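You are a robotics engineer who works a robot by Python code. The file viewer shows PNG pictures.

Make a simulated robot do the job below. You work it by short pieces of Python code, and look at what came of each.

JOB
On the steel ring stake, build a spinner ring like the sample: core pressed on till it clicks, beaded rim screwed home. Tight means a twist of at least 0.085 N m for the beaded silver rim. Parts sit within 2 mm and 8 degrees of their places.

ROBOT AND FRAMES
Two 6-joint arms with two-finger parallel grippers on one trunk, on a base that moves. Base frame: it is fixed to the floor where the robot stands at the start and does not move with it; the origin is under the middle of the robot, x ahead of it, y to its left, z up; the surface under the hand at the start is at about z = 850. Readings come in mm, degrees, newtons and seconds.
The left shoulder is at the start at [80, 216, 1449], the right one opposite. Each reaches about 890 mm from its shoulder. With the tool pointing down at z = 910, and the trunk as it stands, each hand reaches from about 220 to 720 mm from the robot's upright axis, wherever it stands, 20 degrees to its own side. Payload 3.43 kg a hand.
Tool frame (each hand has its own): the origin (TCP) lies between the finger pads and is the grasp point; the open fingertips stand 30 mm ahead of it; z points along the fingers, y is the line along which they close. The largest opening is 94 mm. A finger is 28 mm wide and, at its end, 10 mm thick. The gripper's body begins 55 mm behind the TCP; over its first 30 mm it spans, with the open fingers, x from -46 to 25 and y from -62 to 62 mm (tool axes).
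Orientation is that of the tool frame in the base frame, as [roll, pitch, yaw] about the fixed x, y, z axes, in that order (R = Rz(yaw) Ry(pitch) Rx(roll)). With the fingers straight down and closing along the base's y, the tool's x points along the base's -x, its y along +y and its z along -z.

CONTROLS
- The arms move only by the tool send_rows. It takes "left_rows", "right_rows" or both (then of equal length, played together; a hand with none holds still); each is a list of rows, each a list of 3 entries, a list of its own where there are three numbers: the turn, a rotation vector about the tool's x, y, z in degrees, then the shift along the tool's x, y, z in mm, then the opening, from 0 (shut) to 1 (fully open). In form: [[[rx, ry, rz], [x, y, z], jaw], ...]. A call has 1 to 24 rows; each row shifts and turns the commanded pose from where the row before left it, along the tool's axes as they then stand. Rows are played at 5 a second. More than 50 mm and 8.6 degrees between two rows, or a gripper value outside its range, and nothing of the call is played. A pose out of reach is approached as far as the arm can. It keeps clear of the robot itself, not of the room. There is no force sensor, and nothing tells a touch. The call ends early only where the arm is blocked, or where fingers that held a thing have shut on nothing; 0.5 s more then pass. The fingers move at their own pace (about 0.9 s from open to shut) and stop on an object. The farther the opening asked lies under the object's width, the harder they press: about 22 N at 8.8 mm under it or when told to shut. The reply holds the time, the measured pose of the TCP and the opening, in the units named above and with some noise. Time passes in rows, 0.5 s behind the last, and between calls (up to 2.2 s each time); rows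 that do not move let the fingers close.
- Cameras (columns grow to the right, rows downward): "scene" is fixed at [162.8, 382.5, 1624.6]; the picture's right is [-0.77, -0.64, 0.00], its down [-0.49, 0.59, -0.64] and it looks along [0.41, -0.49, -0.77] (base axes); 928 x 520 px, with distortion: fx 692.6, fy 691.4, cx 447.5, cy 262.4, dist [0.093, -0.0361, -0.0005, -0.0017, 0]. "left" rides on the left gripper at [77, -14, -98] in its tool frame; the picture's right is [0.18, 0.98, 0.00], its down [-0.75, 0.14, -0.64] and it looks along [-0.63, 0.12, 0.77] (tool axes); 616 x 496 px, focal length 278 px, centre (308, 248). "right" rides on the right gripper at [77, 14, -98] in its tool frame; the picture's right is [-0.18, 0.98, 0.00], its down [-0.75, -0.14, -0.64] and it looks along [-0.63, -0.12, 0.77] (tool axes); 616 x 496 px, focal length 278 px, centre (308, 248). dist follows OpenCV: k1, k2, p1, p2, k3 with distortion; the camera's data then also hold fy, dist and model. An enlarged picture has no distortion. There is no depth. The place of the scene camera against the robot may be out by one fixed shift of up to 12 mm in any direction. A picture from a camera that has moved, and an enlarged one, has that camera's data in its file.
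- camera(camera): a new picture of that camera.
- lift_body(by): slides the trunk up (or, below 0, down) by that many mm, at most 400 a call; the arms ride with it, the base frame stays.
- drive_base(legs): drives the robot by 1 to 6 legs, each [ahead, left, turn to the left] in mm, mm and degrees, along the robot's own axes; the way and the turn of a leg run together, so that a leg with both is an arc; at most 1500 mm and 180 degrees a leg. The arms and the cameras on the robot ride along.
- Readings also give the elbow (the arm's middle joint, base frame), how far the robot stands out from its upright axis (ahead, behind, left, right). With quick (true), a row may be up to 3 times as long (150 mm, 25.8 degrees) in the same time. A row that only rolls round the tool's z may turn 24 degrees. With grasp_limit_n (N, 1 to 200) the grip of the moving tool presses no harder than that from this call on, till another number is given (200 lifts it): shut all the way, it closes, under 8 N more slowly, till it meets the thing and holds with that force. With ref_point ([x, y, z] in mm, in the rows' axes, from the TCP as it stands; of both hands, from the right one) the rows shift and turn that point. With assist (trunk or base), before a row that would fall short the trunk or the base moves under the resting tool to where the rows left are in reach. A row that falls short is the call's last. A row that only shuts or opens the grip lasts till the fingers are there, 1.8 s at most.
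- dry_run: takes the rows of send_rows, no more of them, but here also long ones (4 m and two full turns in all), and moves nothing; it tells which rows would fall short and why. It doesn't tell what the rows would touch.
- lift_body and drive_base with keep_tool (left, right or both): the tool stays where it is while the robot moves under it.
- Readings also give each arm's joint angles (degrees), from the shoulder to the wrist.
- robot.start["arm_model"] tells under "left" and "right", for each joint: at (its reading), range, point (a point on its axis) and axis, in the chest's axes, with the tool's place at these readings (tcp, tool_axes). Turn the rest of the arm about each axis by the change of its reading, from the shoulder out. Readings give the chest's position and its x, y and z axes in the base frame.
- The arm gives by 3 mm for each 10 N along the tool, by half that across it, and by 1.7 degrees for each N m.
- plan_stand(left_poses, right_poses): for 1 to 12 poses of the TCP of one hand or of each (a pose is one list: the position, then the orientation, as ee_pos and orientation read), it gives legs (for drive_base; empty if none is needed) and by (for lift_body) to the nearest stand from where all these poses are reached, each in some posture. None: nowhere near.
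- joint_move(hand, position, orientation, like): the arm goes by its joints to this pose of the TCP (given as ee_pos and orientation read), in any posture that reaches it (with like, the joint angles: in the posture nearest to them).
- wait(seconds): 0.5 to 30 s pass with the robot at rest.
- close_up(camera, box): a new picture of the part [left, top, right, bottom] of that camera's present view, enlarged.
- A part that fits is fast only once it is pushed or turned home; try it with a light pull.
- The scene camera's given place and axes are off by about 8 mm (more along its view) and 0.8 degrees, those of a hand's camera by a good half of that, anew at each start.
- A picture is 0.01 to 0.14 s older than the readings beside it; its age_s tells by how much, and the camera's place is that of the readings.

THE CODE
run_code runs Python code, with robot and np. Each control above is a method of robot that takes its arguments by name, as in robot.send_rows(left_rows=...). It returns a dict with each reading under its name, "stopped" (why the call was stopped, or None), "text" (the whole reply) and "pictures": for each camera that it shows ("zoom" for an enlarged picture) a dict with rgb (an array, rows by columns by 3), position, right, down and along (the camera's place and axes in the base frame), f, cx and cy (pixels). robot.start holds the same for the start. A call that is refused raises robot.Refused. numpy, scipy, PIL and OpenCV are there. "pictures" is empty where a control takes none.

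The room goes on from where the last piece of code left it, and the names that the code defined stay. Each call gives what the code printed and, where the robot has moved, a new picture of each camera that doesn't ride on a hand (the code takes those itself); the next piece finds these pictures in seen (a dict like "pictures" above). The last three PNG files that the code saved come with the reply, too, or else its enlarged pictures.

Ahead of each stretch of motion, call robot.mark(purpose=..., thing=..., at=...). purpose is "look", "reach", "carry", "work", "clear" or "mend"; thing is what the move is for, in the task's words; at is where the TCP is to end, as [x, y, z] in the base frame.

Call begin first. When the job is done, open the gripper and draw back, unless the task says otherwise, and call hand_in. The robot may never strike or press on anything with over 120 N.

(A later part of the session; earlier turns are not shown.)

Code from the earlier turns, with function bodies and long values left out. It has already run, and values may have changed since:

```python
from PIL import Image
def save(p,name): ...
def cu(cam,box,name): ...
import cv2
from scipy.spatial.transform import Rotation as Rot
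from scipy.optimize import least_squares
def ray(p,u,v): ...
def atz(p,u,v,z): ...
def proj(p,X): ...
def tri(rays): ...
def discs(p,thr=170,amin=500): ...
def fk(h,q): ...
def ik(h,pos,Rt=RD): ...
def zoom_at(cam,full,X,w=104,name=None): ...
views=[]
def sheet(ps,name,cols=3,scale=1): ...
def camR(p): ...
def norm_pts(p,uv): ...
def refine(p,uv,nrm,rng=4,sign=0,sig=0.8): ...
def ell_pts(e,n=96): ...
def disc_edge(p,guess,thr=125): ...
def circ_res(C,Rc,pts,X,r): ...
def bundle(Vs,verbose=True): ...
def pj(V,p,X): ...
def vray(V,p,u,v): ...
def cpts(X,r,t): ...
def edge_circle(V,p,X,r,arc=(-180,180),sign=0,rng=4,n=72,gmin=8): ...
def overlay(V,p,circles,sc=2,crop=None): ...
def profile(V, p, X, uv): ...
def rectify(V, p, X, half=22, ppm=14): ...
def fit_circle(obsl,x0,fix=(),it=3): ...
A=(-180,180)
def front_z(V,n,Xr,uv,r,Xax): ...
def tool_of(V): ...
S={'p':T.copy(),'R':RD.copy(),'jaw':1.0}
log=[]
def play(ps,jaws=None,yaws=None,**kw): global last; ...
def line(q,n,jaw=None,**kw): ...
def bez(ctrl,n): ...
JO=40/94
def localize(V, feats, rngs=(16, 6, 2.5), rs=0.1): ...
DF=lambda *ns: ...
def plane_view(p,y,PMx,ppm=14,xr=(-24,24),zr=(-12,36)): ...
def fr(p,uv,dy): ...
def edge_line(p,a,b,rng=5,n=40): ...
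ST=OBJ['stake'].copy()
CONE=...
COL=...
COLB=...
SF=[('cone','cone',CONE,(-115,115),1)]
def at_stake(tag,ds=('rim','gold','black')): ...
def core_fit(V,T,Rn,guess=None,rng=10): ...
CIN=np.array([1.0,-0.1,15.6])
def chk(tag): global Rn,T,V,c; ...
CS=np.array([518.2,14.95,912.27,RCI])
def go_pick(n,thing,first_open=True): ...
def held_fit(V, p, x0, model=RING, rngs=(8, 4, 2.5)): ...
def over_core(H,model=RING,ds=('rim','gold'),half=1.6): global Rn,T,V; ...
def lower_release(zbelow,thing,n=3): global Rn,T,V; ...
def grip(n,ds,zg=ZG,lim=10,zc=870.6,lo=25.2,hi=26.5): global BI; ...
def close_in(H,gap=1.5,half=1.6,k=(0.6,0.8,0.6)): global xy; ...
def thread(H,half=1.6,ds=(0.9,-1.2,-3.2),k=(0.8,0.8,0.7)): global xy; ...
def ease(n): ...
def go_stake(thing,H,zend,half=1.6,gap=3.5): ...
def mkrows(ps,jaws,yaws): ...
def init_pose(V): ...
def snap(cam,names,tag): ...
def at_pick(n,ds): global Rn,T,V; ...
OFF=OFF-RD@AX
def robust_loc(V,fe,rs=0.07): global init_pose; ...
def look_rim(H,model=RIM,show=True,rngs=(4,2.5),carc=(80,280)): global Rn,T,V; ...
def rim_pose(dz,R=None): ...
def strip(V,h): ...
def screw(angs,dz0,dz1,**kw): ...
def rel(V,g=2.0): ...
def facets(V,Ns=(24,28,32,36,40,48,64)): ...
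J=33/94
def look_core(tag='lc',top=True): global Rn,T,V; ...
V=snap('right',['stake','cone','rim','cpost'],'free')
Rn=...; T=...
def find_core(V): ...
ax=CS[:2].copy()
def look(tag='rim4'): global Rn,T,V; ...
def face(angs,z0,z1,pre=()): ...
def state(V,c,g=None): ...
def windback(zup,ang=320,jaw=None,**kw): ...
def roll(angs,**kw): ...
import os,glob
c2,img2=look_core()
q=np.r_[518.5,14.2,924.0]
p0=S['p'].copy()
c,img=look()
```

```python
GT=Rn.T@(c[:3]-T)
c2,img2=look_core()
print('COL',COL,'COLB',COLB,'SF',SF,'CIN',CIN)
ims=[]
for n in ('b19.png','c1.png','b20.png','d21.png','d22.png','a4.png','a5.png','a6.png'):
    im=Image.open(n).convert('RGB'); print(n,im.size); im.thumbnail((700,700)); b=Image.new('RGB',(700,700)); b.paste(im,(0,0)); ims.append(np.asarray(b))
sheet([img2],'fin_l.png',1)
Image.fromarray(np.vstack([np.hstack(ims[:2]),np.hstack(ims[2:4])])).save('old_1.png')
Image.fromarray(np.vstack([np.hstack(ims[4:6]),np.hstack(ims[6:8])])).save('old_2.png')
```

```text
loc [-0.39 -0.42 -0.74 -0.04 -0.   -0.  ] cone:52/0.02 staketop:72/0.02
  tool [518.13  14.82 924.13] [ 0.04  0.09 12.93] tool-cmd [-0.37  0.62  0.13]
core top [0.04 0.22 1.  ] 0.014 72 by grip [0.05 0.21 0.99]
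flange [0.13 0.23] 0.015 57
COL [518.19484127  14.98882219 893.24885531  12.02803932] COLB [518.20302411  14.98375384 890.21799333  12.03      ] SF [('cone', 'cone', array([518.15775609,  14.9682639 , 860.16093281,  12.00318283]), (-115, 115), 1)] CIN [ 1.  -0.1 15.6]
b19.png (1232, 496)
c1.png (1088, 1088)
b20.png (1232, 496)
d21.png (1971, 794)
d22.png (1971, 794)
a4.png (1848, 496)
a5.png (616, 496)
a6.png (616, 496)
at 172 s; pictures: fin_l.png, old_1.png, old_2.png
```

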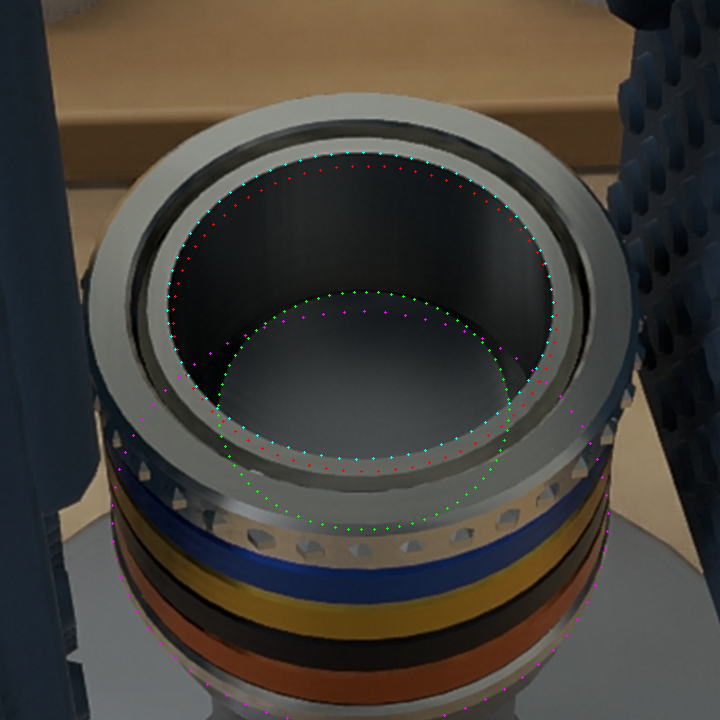

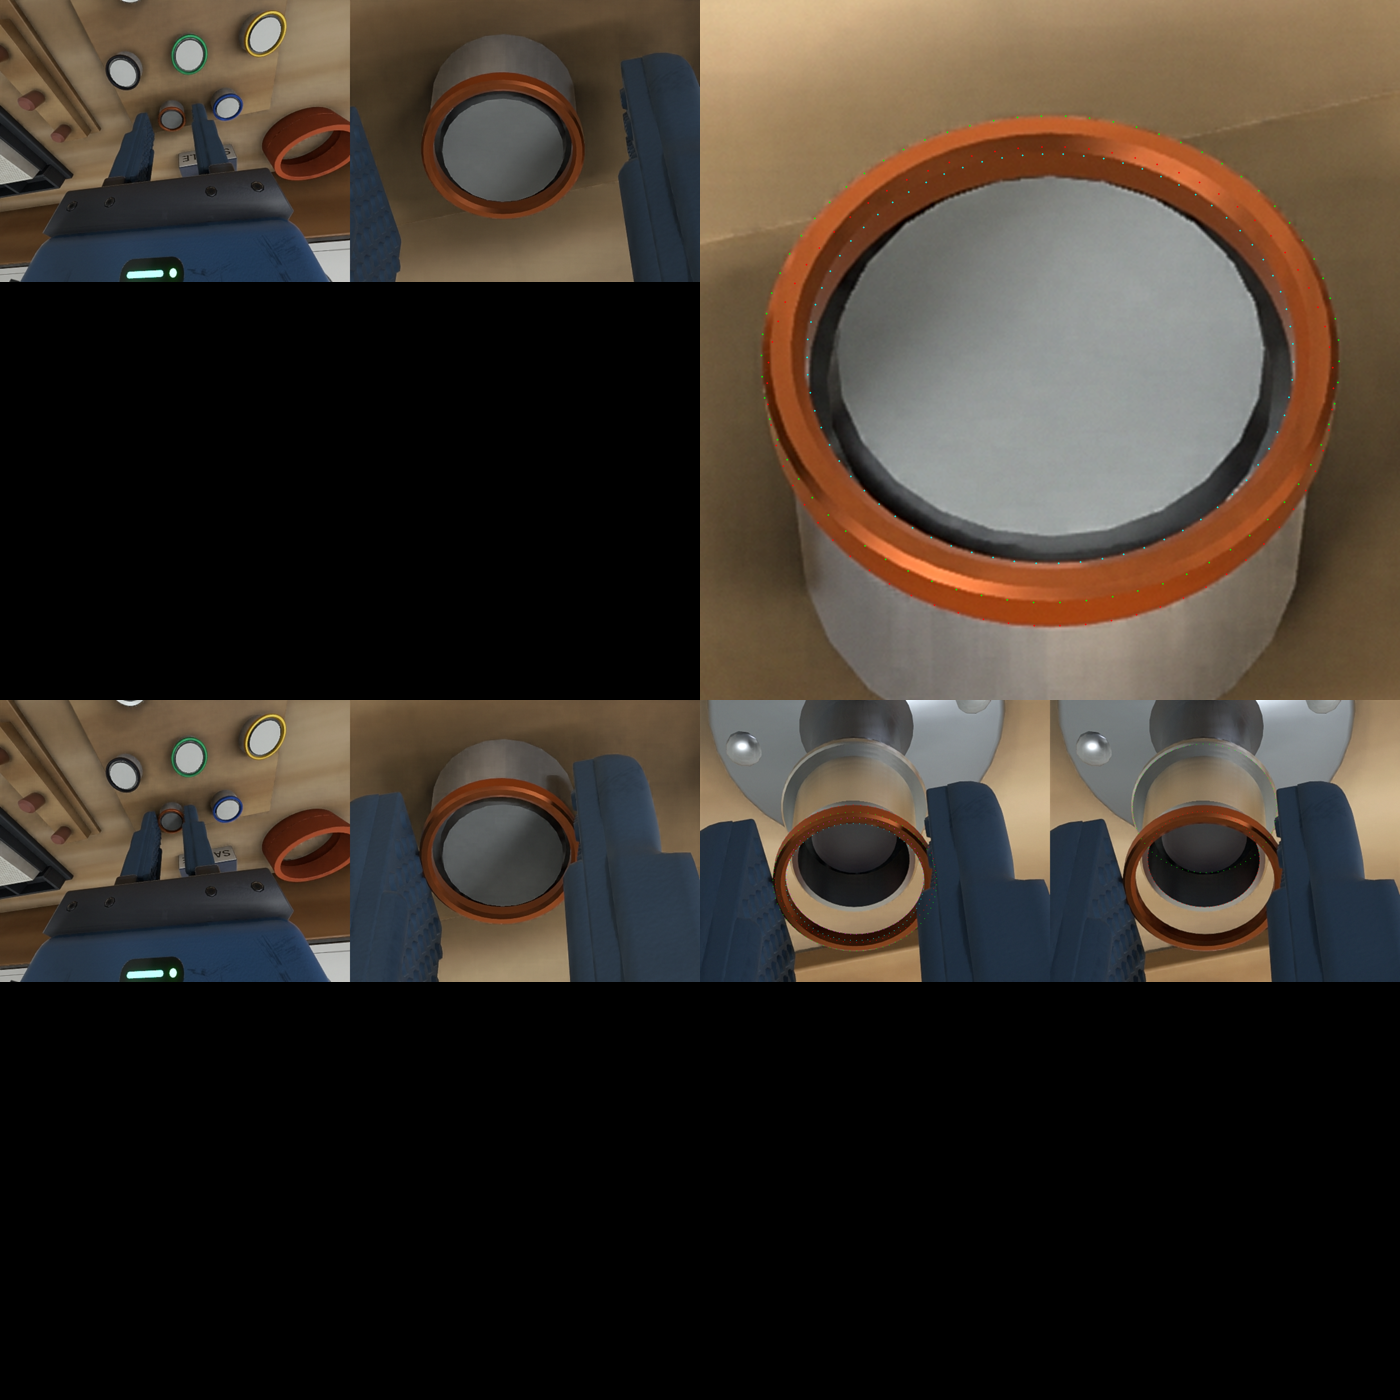

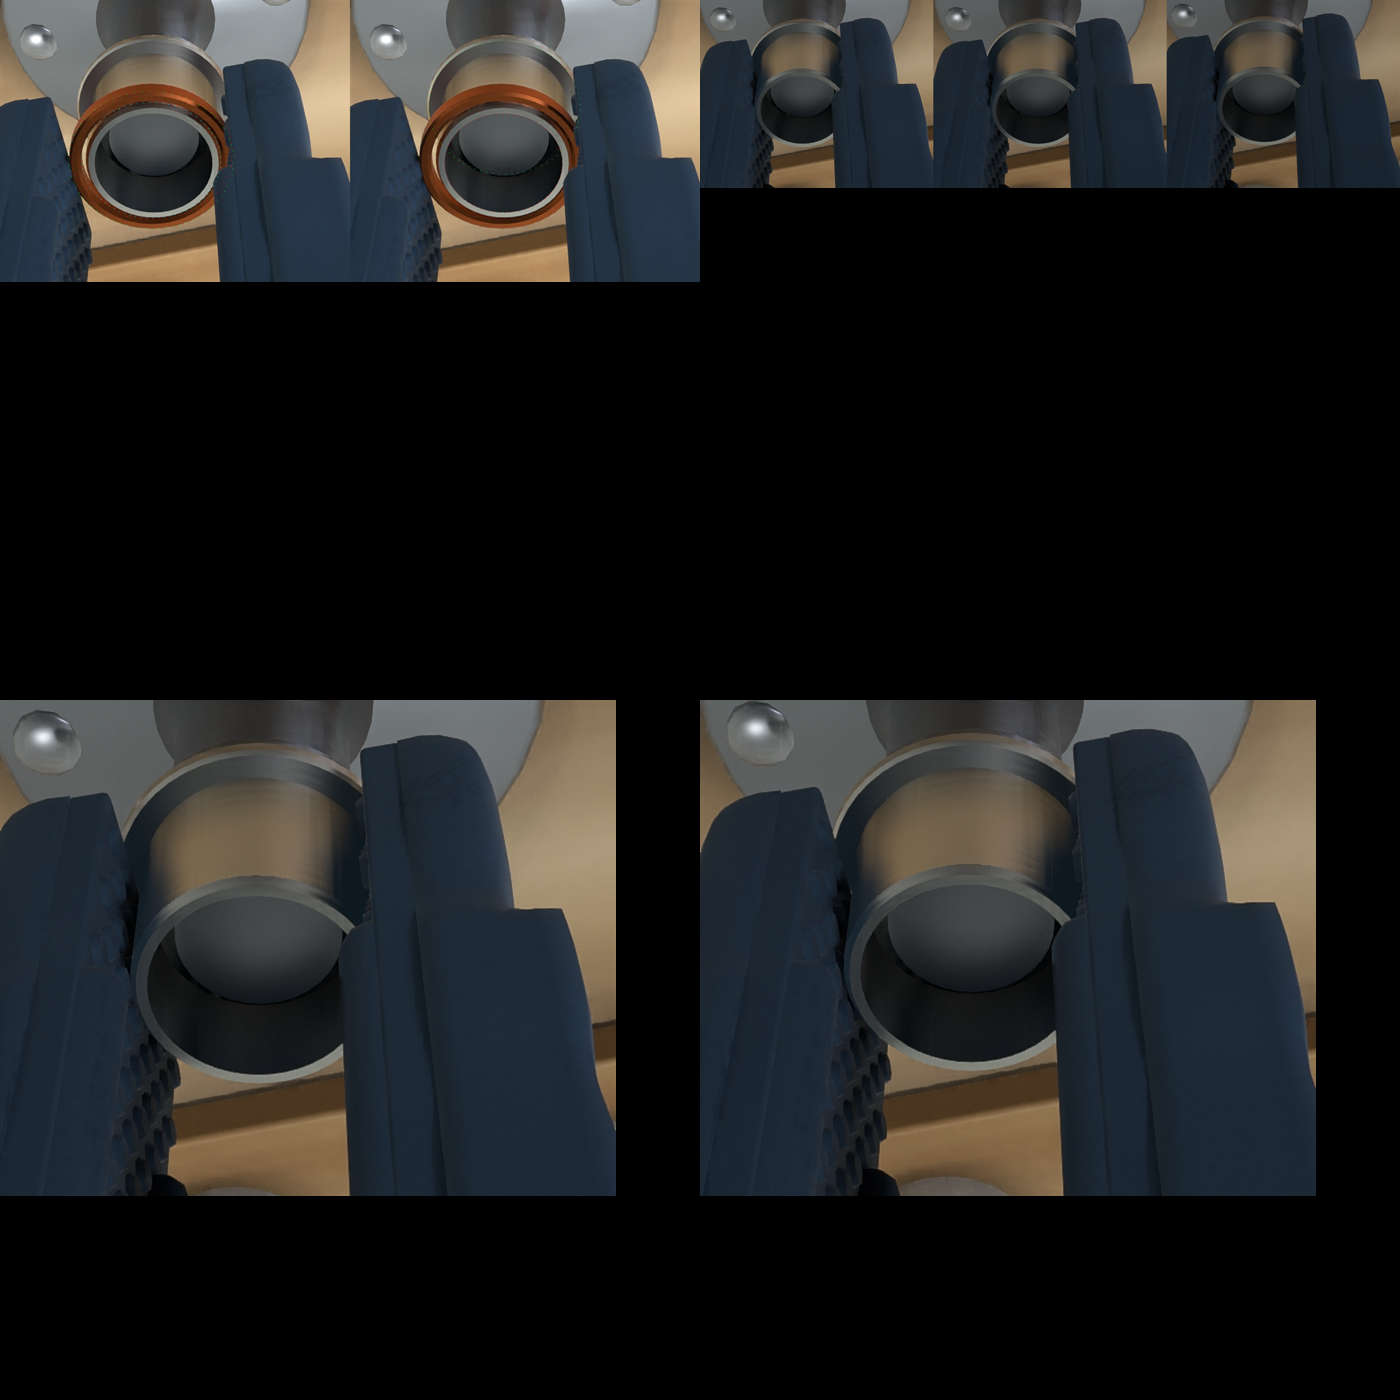

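```python
p0=S['p'].copy(); zs=T[2]-1.0
robot.mark(purpose='work',thing='core',at=[float(x) for x in np.r_[ax,zs]+OFF])
play([p0]+[np.r_[p0[0]+0.1,p0[1],zs+d] for d in (-0.5,-2.0,-3.4,-3.4)],jaws=[0]*5,grasp_limit_n=22)
c,img=look(); sheet([img],'fin_m.png',1)
print('offset in tool axes',np.round(Rn.T@(c[:3]-T),2))
```

```text
t 173.3 cmd [514.   14.8 921.1] read [513.4, 15.2, 923.7] [180.0, 0.0, -167.1] open 26.2 q [-13.2, 1.6, 0.0, 102.6, 0.0, -104.2, 0.3] stopped None
loc [-1.9  -0.08 -0.5   0.02  0.   -0.  ] cone:56/0.02 staketop:72/0.02
  tool [518.21  14.95 923.04] [-0.02  0.05 12.91] tool-cmd [-0.39  0.75  3.31]
core [-0.02  0.05 -0.04  0.  ] 0.014 72 twist lag -0.09
offset in tool axes [ 0.01  0.06 10.81]
at 173 s; pictures: scene, fin_m.png
```

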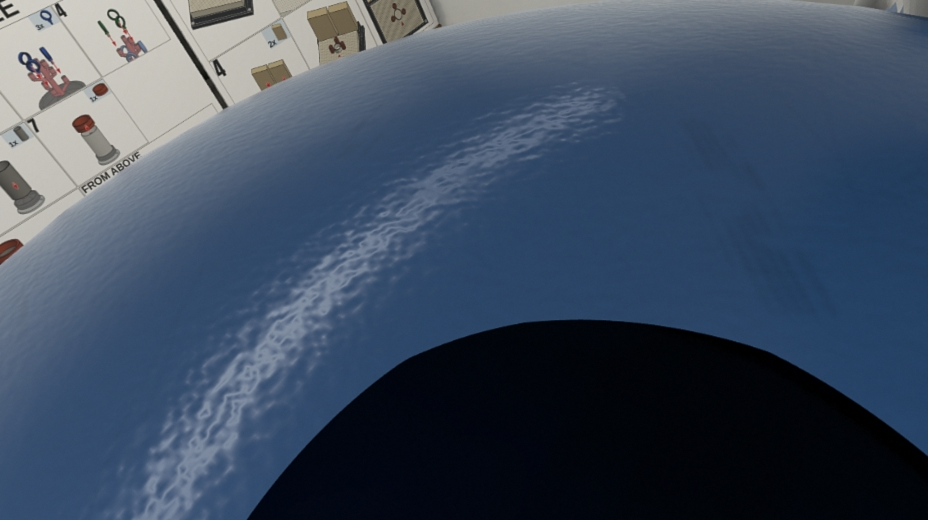

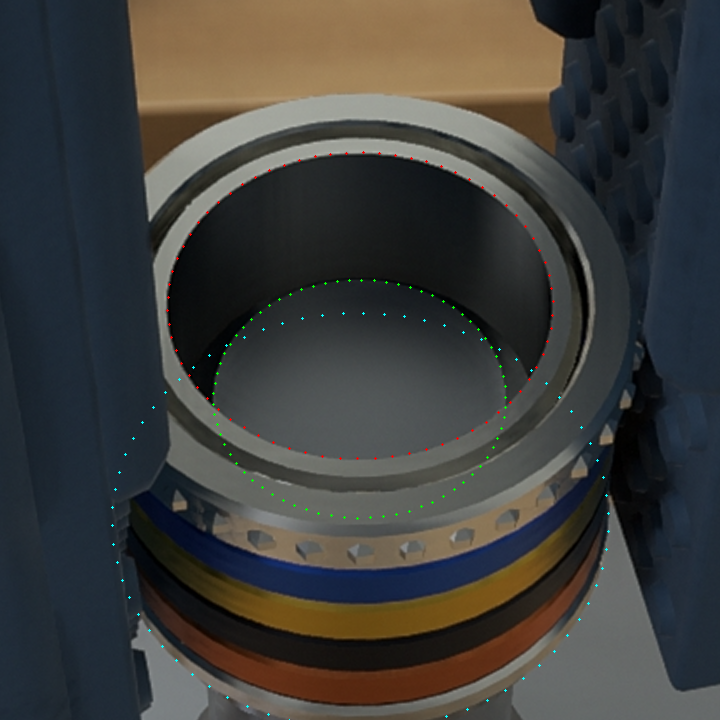

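```python
robot.mark(purpose='clear',thing='core',at=[float(x) for x in S['p']+OFF])
play([S['p']],jaws=[JO])
c,img=look(); r=state(V,c); sheet([img],'fin_n.png',1)
# plan the way out
rows=[]
d=S['R'].T@np.array([-10.,-25,95])
print(robot.dry_run(right_rows=[[[0,0,0],[0,0,-45.0],JO],[[0,0,0],[float(x) for x in d-[0,0,-45]],0.8]])['text'])
print({k:(v['range'] if isinstance(v,dict) and 'range' in v else None) for k,v in (robot.start['arm_model']['right'].items() if isinstance(robot.start['arm_model']['right'],dict) else [])})
print(robot.start['arm_model']['right'])
```

```text
t 174.3 cmd [514.   14.8 921.1] read [515.5, 15.1, 921.5] [180.0, 0.0, -167.0] open 40.2 q [-13.3, 1.5, 0.0, 102.3, 0.0, -103.9, 0.3] stopped None
loc [-1.6  -0.9  -1.37 -0.03 -0.01 -0.01] cone:46/0.02 staketop:59/0.02 prim:41/0.02 pcpost:44/0.03
  tool [518.81  15.05 920.59] [ 0.03  0.11 12.94] tool-cmd [0.21 0.85 0.86]
core [ 0.07  0.01 -0.12  0.  ] 0.014 72 twist lag -0.06
core xy [-0.02  0.01] rim proud 0.27 0.23 facets (0.0088, -2.64)
right hand would fall short: row 2 (row 2: joint 5 at its end (1 is at the shoulder); short by 36.0 mm and 0.0 degrees; the last pose is in reach with the trunk moved by 50.0 mm; with assist the robot looks for a place from which the rows are in reach)
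{'at': None, 'range': None, 'point': None, 'axis': None, 'slides': None, 'tcp': None, 'tool_axes': None}
{'at': [-7.78, 21.53, 0.0, 89.58, 0.0, -111.1, 7.78], 'range': [[-107.0, 107.0], [-66.0, 124.0], [0.0, 0.0], [2.0, 147.0], [-164.0, 164.0], [-115.0, 115.0], [-172.0, 172.0]], 'point': [[79.6, -215.7, 102.1], [79.7, -215.7, 0.2], [119.2, -210.3, -100.9], [245.6, -193.0, -323.3], [352.8, -178.4, -321.2], [552.4, -151.1, -243.4], [552.4, -151.1, -313.4]], 'axis': [[0.0002, 0.0, -1.0], [0.1353, -0.9908, 0.0], [0.0, 0.0, 0.0], [0.1353, -0.9908, 0.0], [0.9242, 0.1262, 0.3604], [0.1353, -0.9908, 0.0001], [0.0003, 0.0, -1.0]], 'slides': [False, False, False, False, False, False, False], 'tcp': [552.4, -151.1, -448.4], 'tool_axes': [[-1.0, 0.0, -0.0003], [0.0, 1.0, 0.0], [0.0003, 0.0, -1.0]]}
at 174 s; pictures: scene, w7.png, fin_n.png
```

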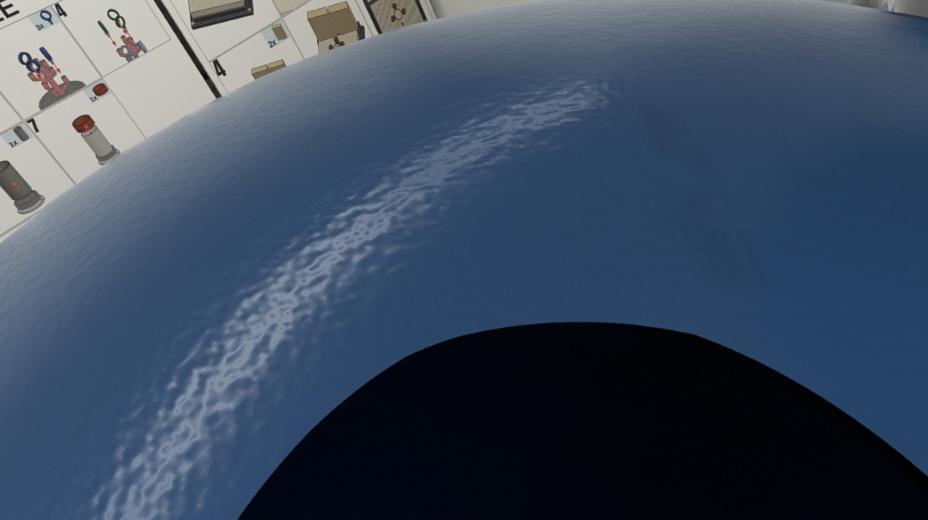

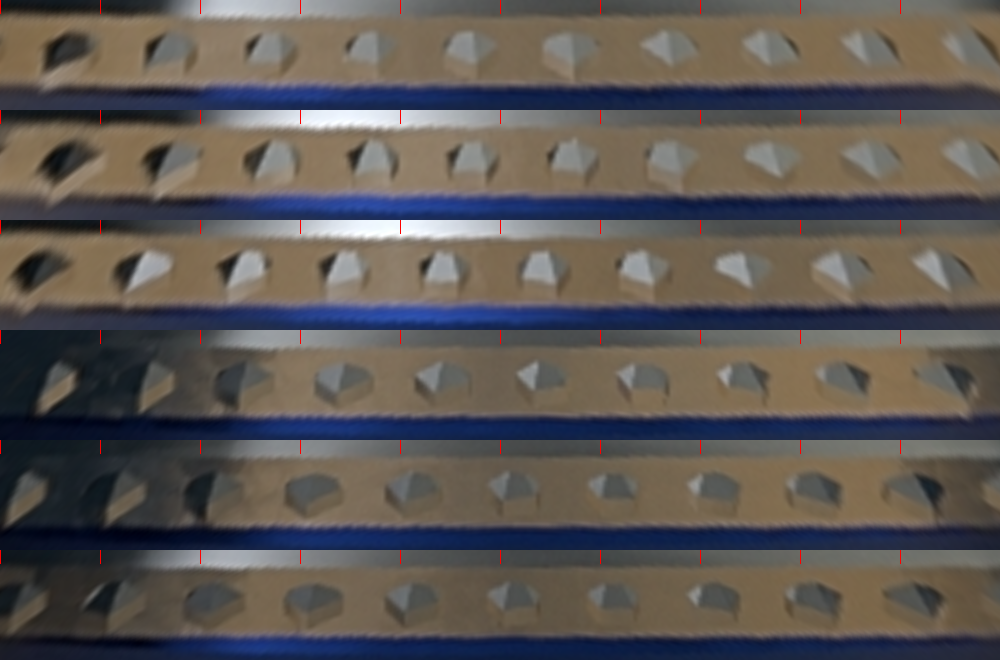

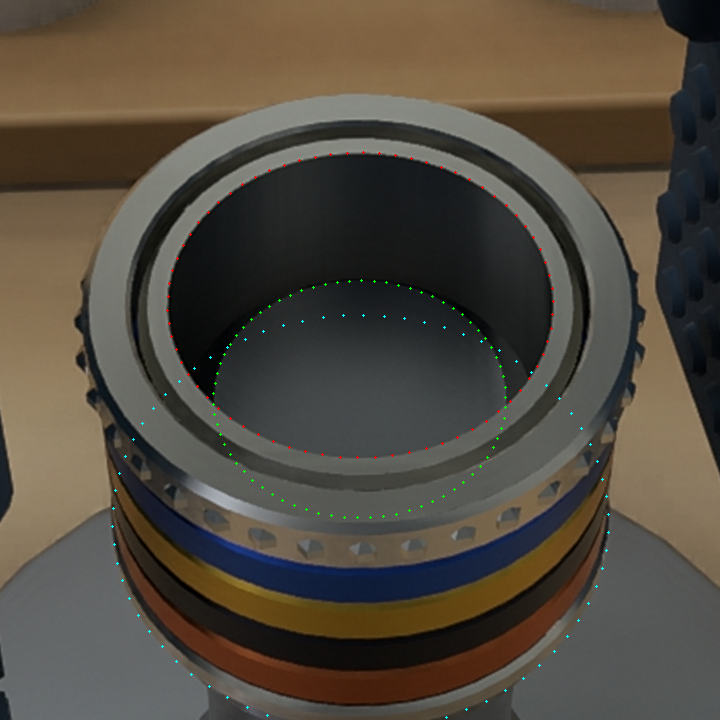

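```python
for k in range(3):
    V=snap('right',['stake','cone'],'fin')
    T,Rn=robust_loc(V,[('cone','cone',CONE,(-105,105),0),('stake','staketop',ST,(135,225),-1)])
    c,e,n=find_core(V); print('core',np.round(c-CS,2),e,n)
def out_rows():
    p=S['p'].copy(); R=S['R'].copy(); rows=[]
    dz=[4,13,27,43,60,76,89,98,102]; dx=[0,0,0,0,-2,-6,-11,-15,-17]; dy=[0,0,0,0,-3,-10,-19,-26,-30]
    tilt=[0,0,0,-2,-3.5,-4,-3.5,-2.5,-1]; jw=[JO,JO,0.47,0.55,0.67,0.8,0.92,1,1]
    for i in range(len(dz)):
        q=S['p']+[dx[i],dy[i],dz[i]]; d=R.T@(q-p)
        rows.append([[0.0,float(tilt[i]),0.0],[float(x) for x in d],float(jw[i])]); p=q; R=R@Rot.from_rotvec([0,np.radians(tilt[i]),0]).as_matrix()
    return rows,p,R
rows,pe,Re_=out_rows(); print(pe); print(robot.dry_run(right_rows=rows)['text'])
Image.fromarray(np.asarray(V['full']['rgb']).astype(np.uint8)).save('full_now2.png')
```

```text
loc [-0.76 -0.89 -1.38 -0.04 -0.01 -0.  ] cone:47/0.02 staketop:68/0.02
  tool [518.83  15.06 920.57] [ 0.02  0.12 12.95] tool-cmd [0.23 0.86 0.83]
core [ 0.09  0.01 -0.14  0.  ] 0.014 72
loc [-1.54 -0.09 -1.38 -0.03  0.   -0.  ] cone:49/0.02 staketop:68/0.02
  tool [518.84  15.06 920.55] [ 0.03  0.12 12.95] tool-cmd [0.24 0.86 0.82]
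core [ 0.1   0.01 -0.15  0.  ] 0.014 72
loc [-0.76 -0.88 -1.37 -0.04 -0.01 -0.  ] cone:47/0.02 staketop:62/0.02
  tool [518.83  15.06 920.57] [ 0.02  0.12 12.95] tool-cmd [0.23 0.86 0.84]
core [ 0.1   0.01 -0.15  0.  ] 0.014 72
[ 501.6         -15.8        1021.73149817]
every row is in reach
at 174 s; pictures: scene, full_now2.png
```

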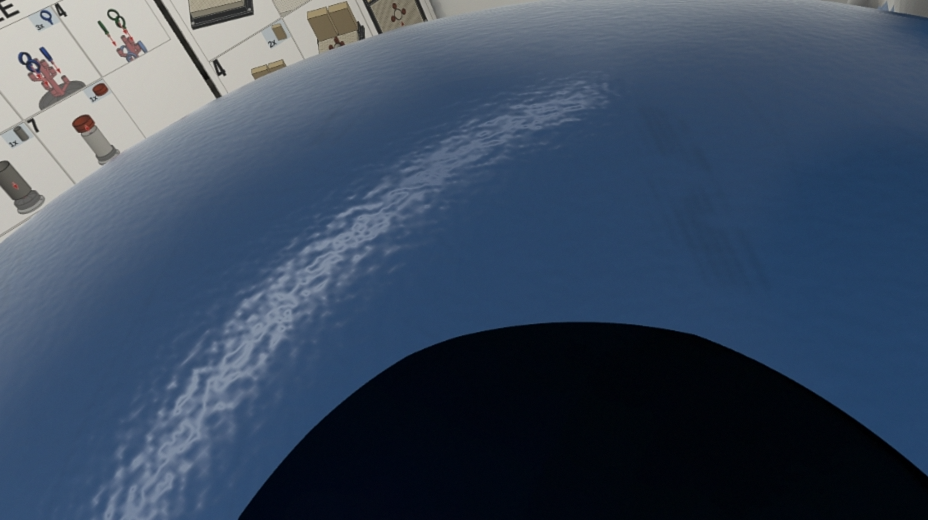

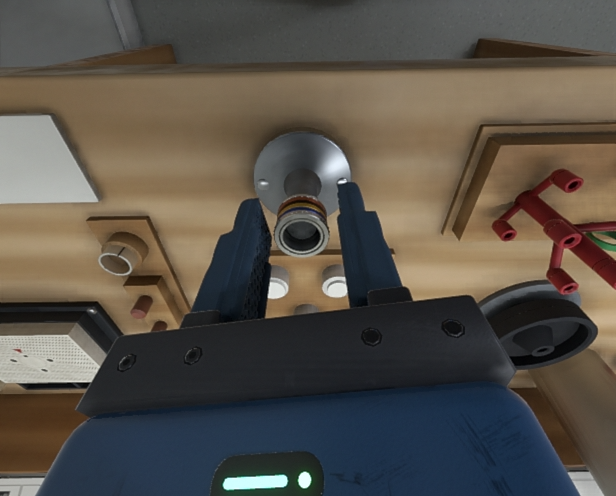

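```python
W=[]
for v in views[-22:]:
    T_,R_=tool_of(v); yaw=np.degrees(np.arctan2(-R_[1,0],-R_[0,0]))
    if abs(yaw-13)<1: W.append(v)
W=W[-17:]
def gr(v):
    g=cv2.cvtColor(np.asarray(v['full']['rgb']).astype(np.uint8),cv2.COLOR_RGB2GRAY).astype(np.float32)
    g=cv2.GaussianBlur(g,(0,0),0.8); return np.clip(128+110*np.log((g+8)/(cv2.GaussianBlur(g,(0,0),7)+8))*1.6,0,255).astype(np.uint8)
G_=[gr(v) for v in W]
m=np.zeros((496,616),np.uint8); m[75:335,12:180]=255; m[75:280,420:604]=255
pts=cv2.goodFeaturesToTrack(G_[-1],150,0.04,7,mask=m,blockSize=7)
tr=[]
for v,g in zip(W,G_):
    d=np.c_[(pts[:,0]-[308,248])/278,np.ones(len(pts))]@W[-1]['R'].T; Xp=W[-1]['C']+d*((862-W[-1]['C'][2])/d[:,2])[:,None]
    guess=pj(v,v['full'],Xp).astype(np.float32)[:,None]
    q,st,er=cv2.calcOpticalFlowPyrLK(G_[-1],g,pts,guess.copy(),winSize=(13,13),maxLevel=1,flags=cv2.OPTFLOW_USE_INITIAL_FLOW,criteria=(3,60,0.001))
    tr.append(q[:,0])
tr=np.array(tr); N=len(pts); print(len(W),N)
pf=W[-1]['full']; d0=np.c_[(pts[:,0]-[pf['cx'],pf['cy']])/pf['f'],np.ones(N)]@W[-1]['R'].T
def unpack(x):
    Xp=W[-1]['C']+d0*((x[:N]-W[-1]['C'][2])/d0[:,2])[:,None]; y=x[N:].reshape(-1,6)
    return Xp,[{'C':v['C']+a[:3],'R':Rot.from_rotvec(np.radians(a[3:])).as_matrix()@v['R']} for v,a in zip(W[:-1],y)],y
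def res(x):
    Xp,cs,y=unpack(x); r=[]
    for v,cc_,t,a in zip(W[:-1],cs,tr,y):
        r.append(((pj(cc_,pf,Xp)-t)/0.08).ravel())
        for Xk in (ST[:3],CONE[:3]): r.append((pj(cc_,pf,Xk)-pj(v,pf,Xk))/0.05)
        r.append(a[:3]/0.3)
    return np.concatenate(r)
s=least_squares(res,np.r_[np.full(N,862.),np.zeros(6*(len(W)-1))],loss='cauchy',x_scale='jac',max_nfev=60)
Xp,cs,y=unpack(s.x); print('med res',np.median(abs(s.fun))*0.08)
cs.append({'C':W[-1]['C'],'R':W[-1]['R']})
for v,cc_ in zip(W,cs):
    v2=dict(v,**cc_); c1=find_core(v)[0]; c2=find_core(v2)[0]
    rr=[fit_circle([(v2,v['z']['stake'],A,sg,3)],np.r_[c2[:3],r0],fix=(2,))[0][3] for r0,sg in ((10.15,-1),(11.35,1))]
    print(np.round(tool_of(v)[0],1),'was',np.round(c1-CS,2)[:3],'now',np.round(c2-CS,2)[:3],'radii',np.round(rr,3))
```

```text
17 65
med res 0.060230293121975365
[518.4  16.3 924.5] was [ 0.44  0.23 -0.24] now [ 0.48  0.22 -0.24] radii [10.346 11.335]
[518.   14.9 924.6] was [-0.07  0.05  0.02] now [ 0.08 -0.03 -0.13] radii [10.345 11.343]
[517.3  15.6 928.8] was [-0.78  0.72  4.16] now [-0.54  0.67  3.9 ] radii [10.351 11.342]
[517.8  15.7 928. ] was [-0.22  0.78  3.24] now [-0.2   0.77  3.19] radii [10.355 11.345]
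[517.3  15.  927.7] was [-0.72  0.15  3.04] now [-0.54  0.17  2.82] radii [10.352 11.342]
[518.1  14.9 924.6] was [-0.01  0.01 -0.04] now [ 0.16 -0.   -0.19] radii [10.348 11.335]
[518.8  14.2 922.2] was [ 0.    0.03 -0.03] now [ 0.12  0.03 -0.18] radii [10.351 11.35 ]
[518.4  16.  940.1] was [-0.06  0.06 -0.01] now [ 0.12  0.03 -0.31] radii [10.346 11.327]
[518.2  15.7 940.1] was [-0.46  0.66  1.16] now [-0.26  0.65  0.88] radii [10.345 11.323]
[518.2  15.7 940.1] was [-0.46  0.66  1.16] now [-0.25  0.65  0.87] radii [10.346 11.323]
[518.1  14.8 924.1] was [0.04 0.21 1.  ] now [0.11 0.21 0.93] radii [10.352 11.363]
[518.1  14.8 924.1] was [0.05 0.21 0.99] now [0.11 0.21 0.94] radii [10.352 11.363]
[518.2  14.9 923. ] was [-0.02  0.05 -0.04] now [ 0.1   0.03 -0.16] radii [10.339 11.333]
[518.8  15.1 920.6] was [ 0.07  0.01 -0.12] now [ 0.09  0.02 -0.15] radii [10.35  11.356]
[518.8  15.1 920.6] was [ 0.09  0.01 -0.14] now [ 0.09  0.02 -0.14] radii [10.35  11.355]
[518.8  15.1 920.6] was [ 0.1   0.01 -0.15] now [ 0.09  0.02 -0.14] radii [10.349 11.355]
[518.8  15.1 920.6] was [ 0.1   0.01 -0.15] now [ 0.1   0.01 -0.15] radii [10.351 11.357]
at 174 s; pictures: none, as the robot has not moved
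```

```python
robot.mark(purpose='clear',thing='spinner ring',at=[float(x) for x in pe+OFF])
last=robot.send_rows(right_rows=rows); S.update(p=pe,R=Re_,jaw=1.0)
print(last['text'])
c,img=look('end')
Image.fromarray(np.asarray(V['full']['rgb']).astype(np.uint8)).resize((1232,992),Image.LANCZOS).save('end_full.png')
sheet([img],'end_ring.png',1)
```

```text
time: 176.5
left_ee_pos: [568.4, 431.4, 999.8]
left_orientation: [180.0, 0.0, 180.0]
left_opening: 93.9
left_joint angles: [9.6, 12.0, 0.0, 103.4, 0.0, -115.2, -9.6]
left_elbow: [272.9, 382.6, 1104.5]
right_ee_pos: [497.3, -15.3, 1023.5]
right_orientation: [179.9, 16.5, -167.0]
right_opening: 93.6
right_joint angles: [-8.2, -6.8, 0.0, 128.5, 1.6, -105.4, -4.2]
right_elbow: [156.4, -68.6, 1084.1]
right joints allow a turn about the tool's z of: [170.0, -160.0]
trunk travel left (down, up): [-780.0, 60.0]
robot x, y, heading: [82.9, 146.1, -0.1]
stands out: [535.0, 404.0, 362.0, 361.0]
chest position: [79.7, 148.3, 1448.9]
chest axes: [[1.0, 0.0003, -0.0001], [-0.0003, 1.0, 0.0001], [0.0001, -0.0001, 1.0]]
loc [-0.78 -0.4   0.22 -0.01  0.06  0.1 ] cone:71/0.03 staketop:72/0.01 prim:71/0.04 pcpost:72/0.03 pgold:67/0.03 pblack:71/0.04 green:67/0.05
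  tool [ 500.48  -14.77 1021.43] [  2.1  -16.25  12.9 ] tool-cmd [-1.12  1.03 -0.3 ]
core [ 0.05  0.03 -0.18  0.  ] 0.016 72 twist lag -0.05
at 176 s; pictures: scene, end_full.png, end_ring.png
```

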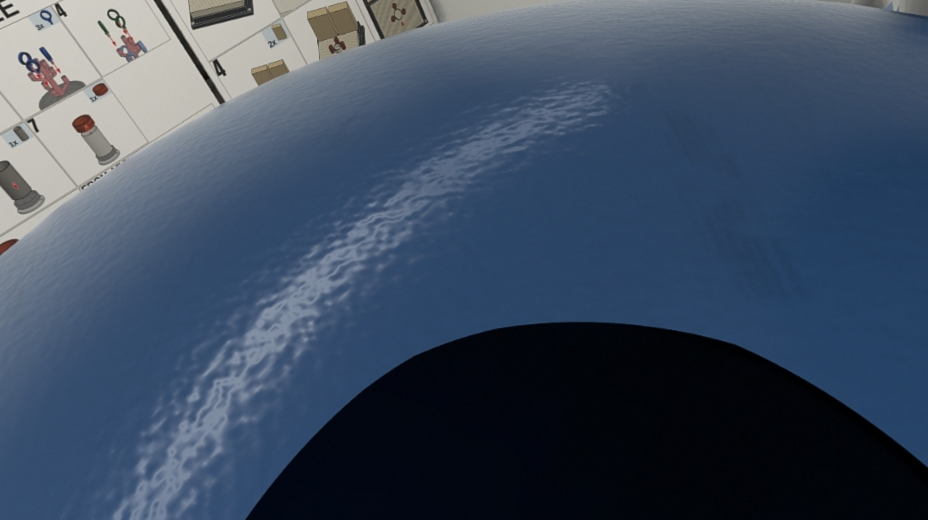

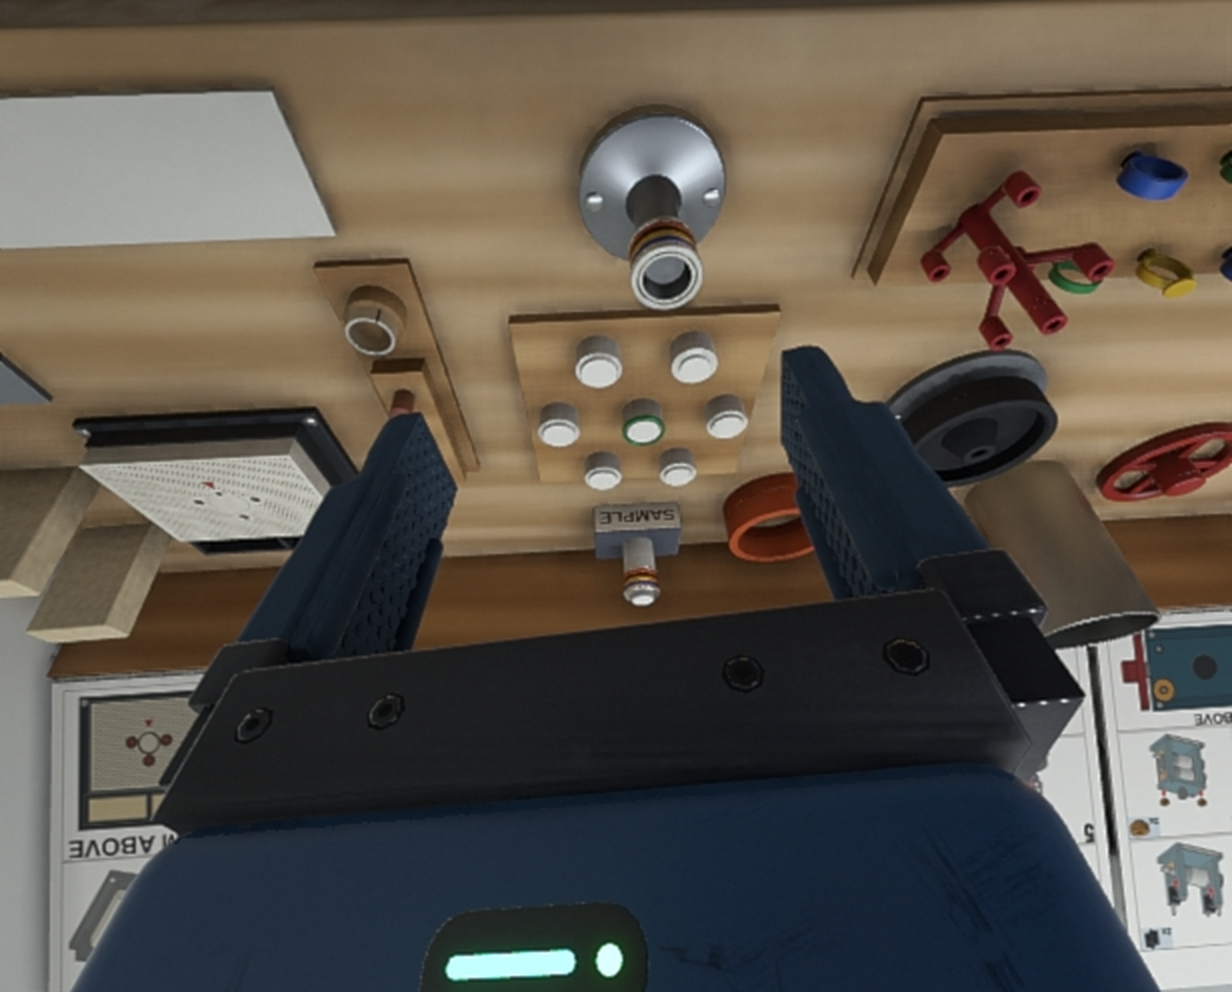

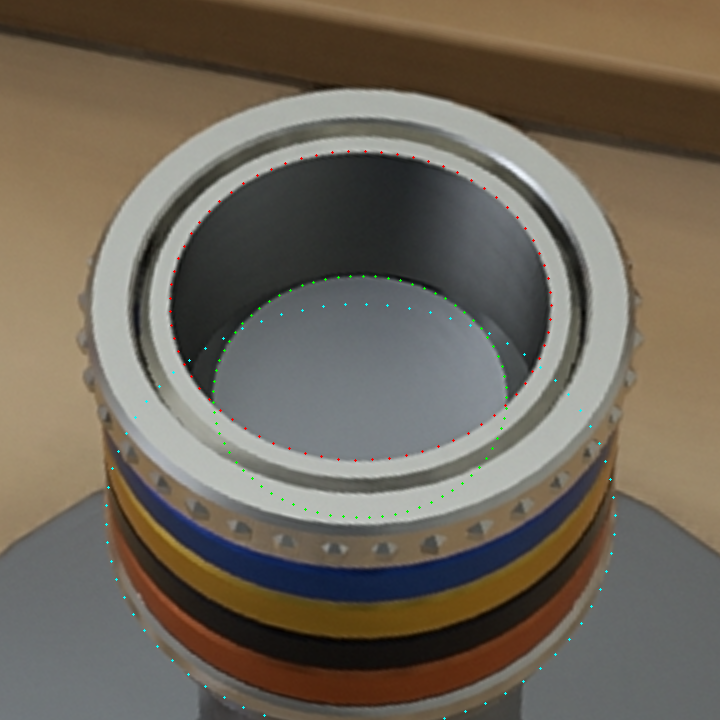

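Request:
hand_in()

```text
Handed in.
```

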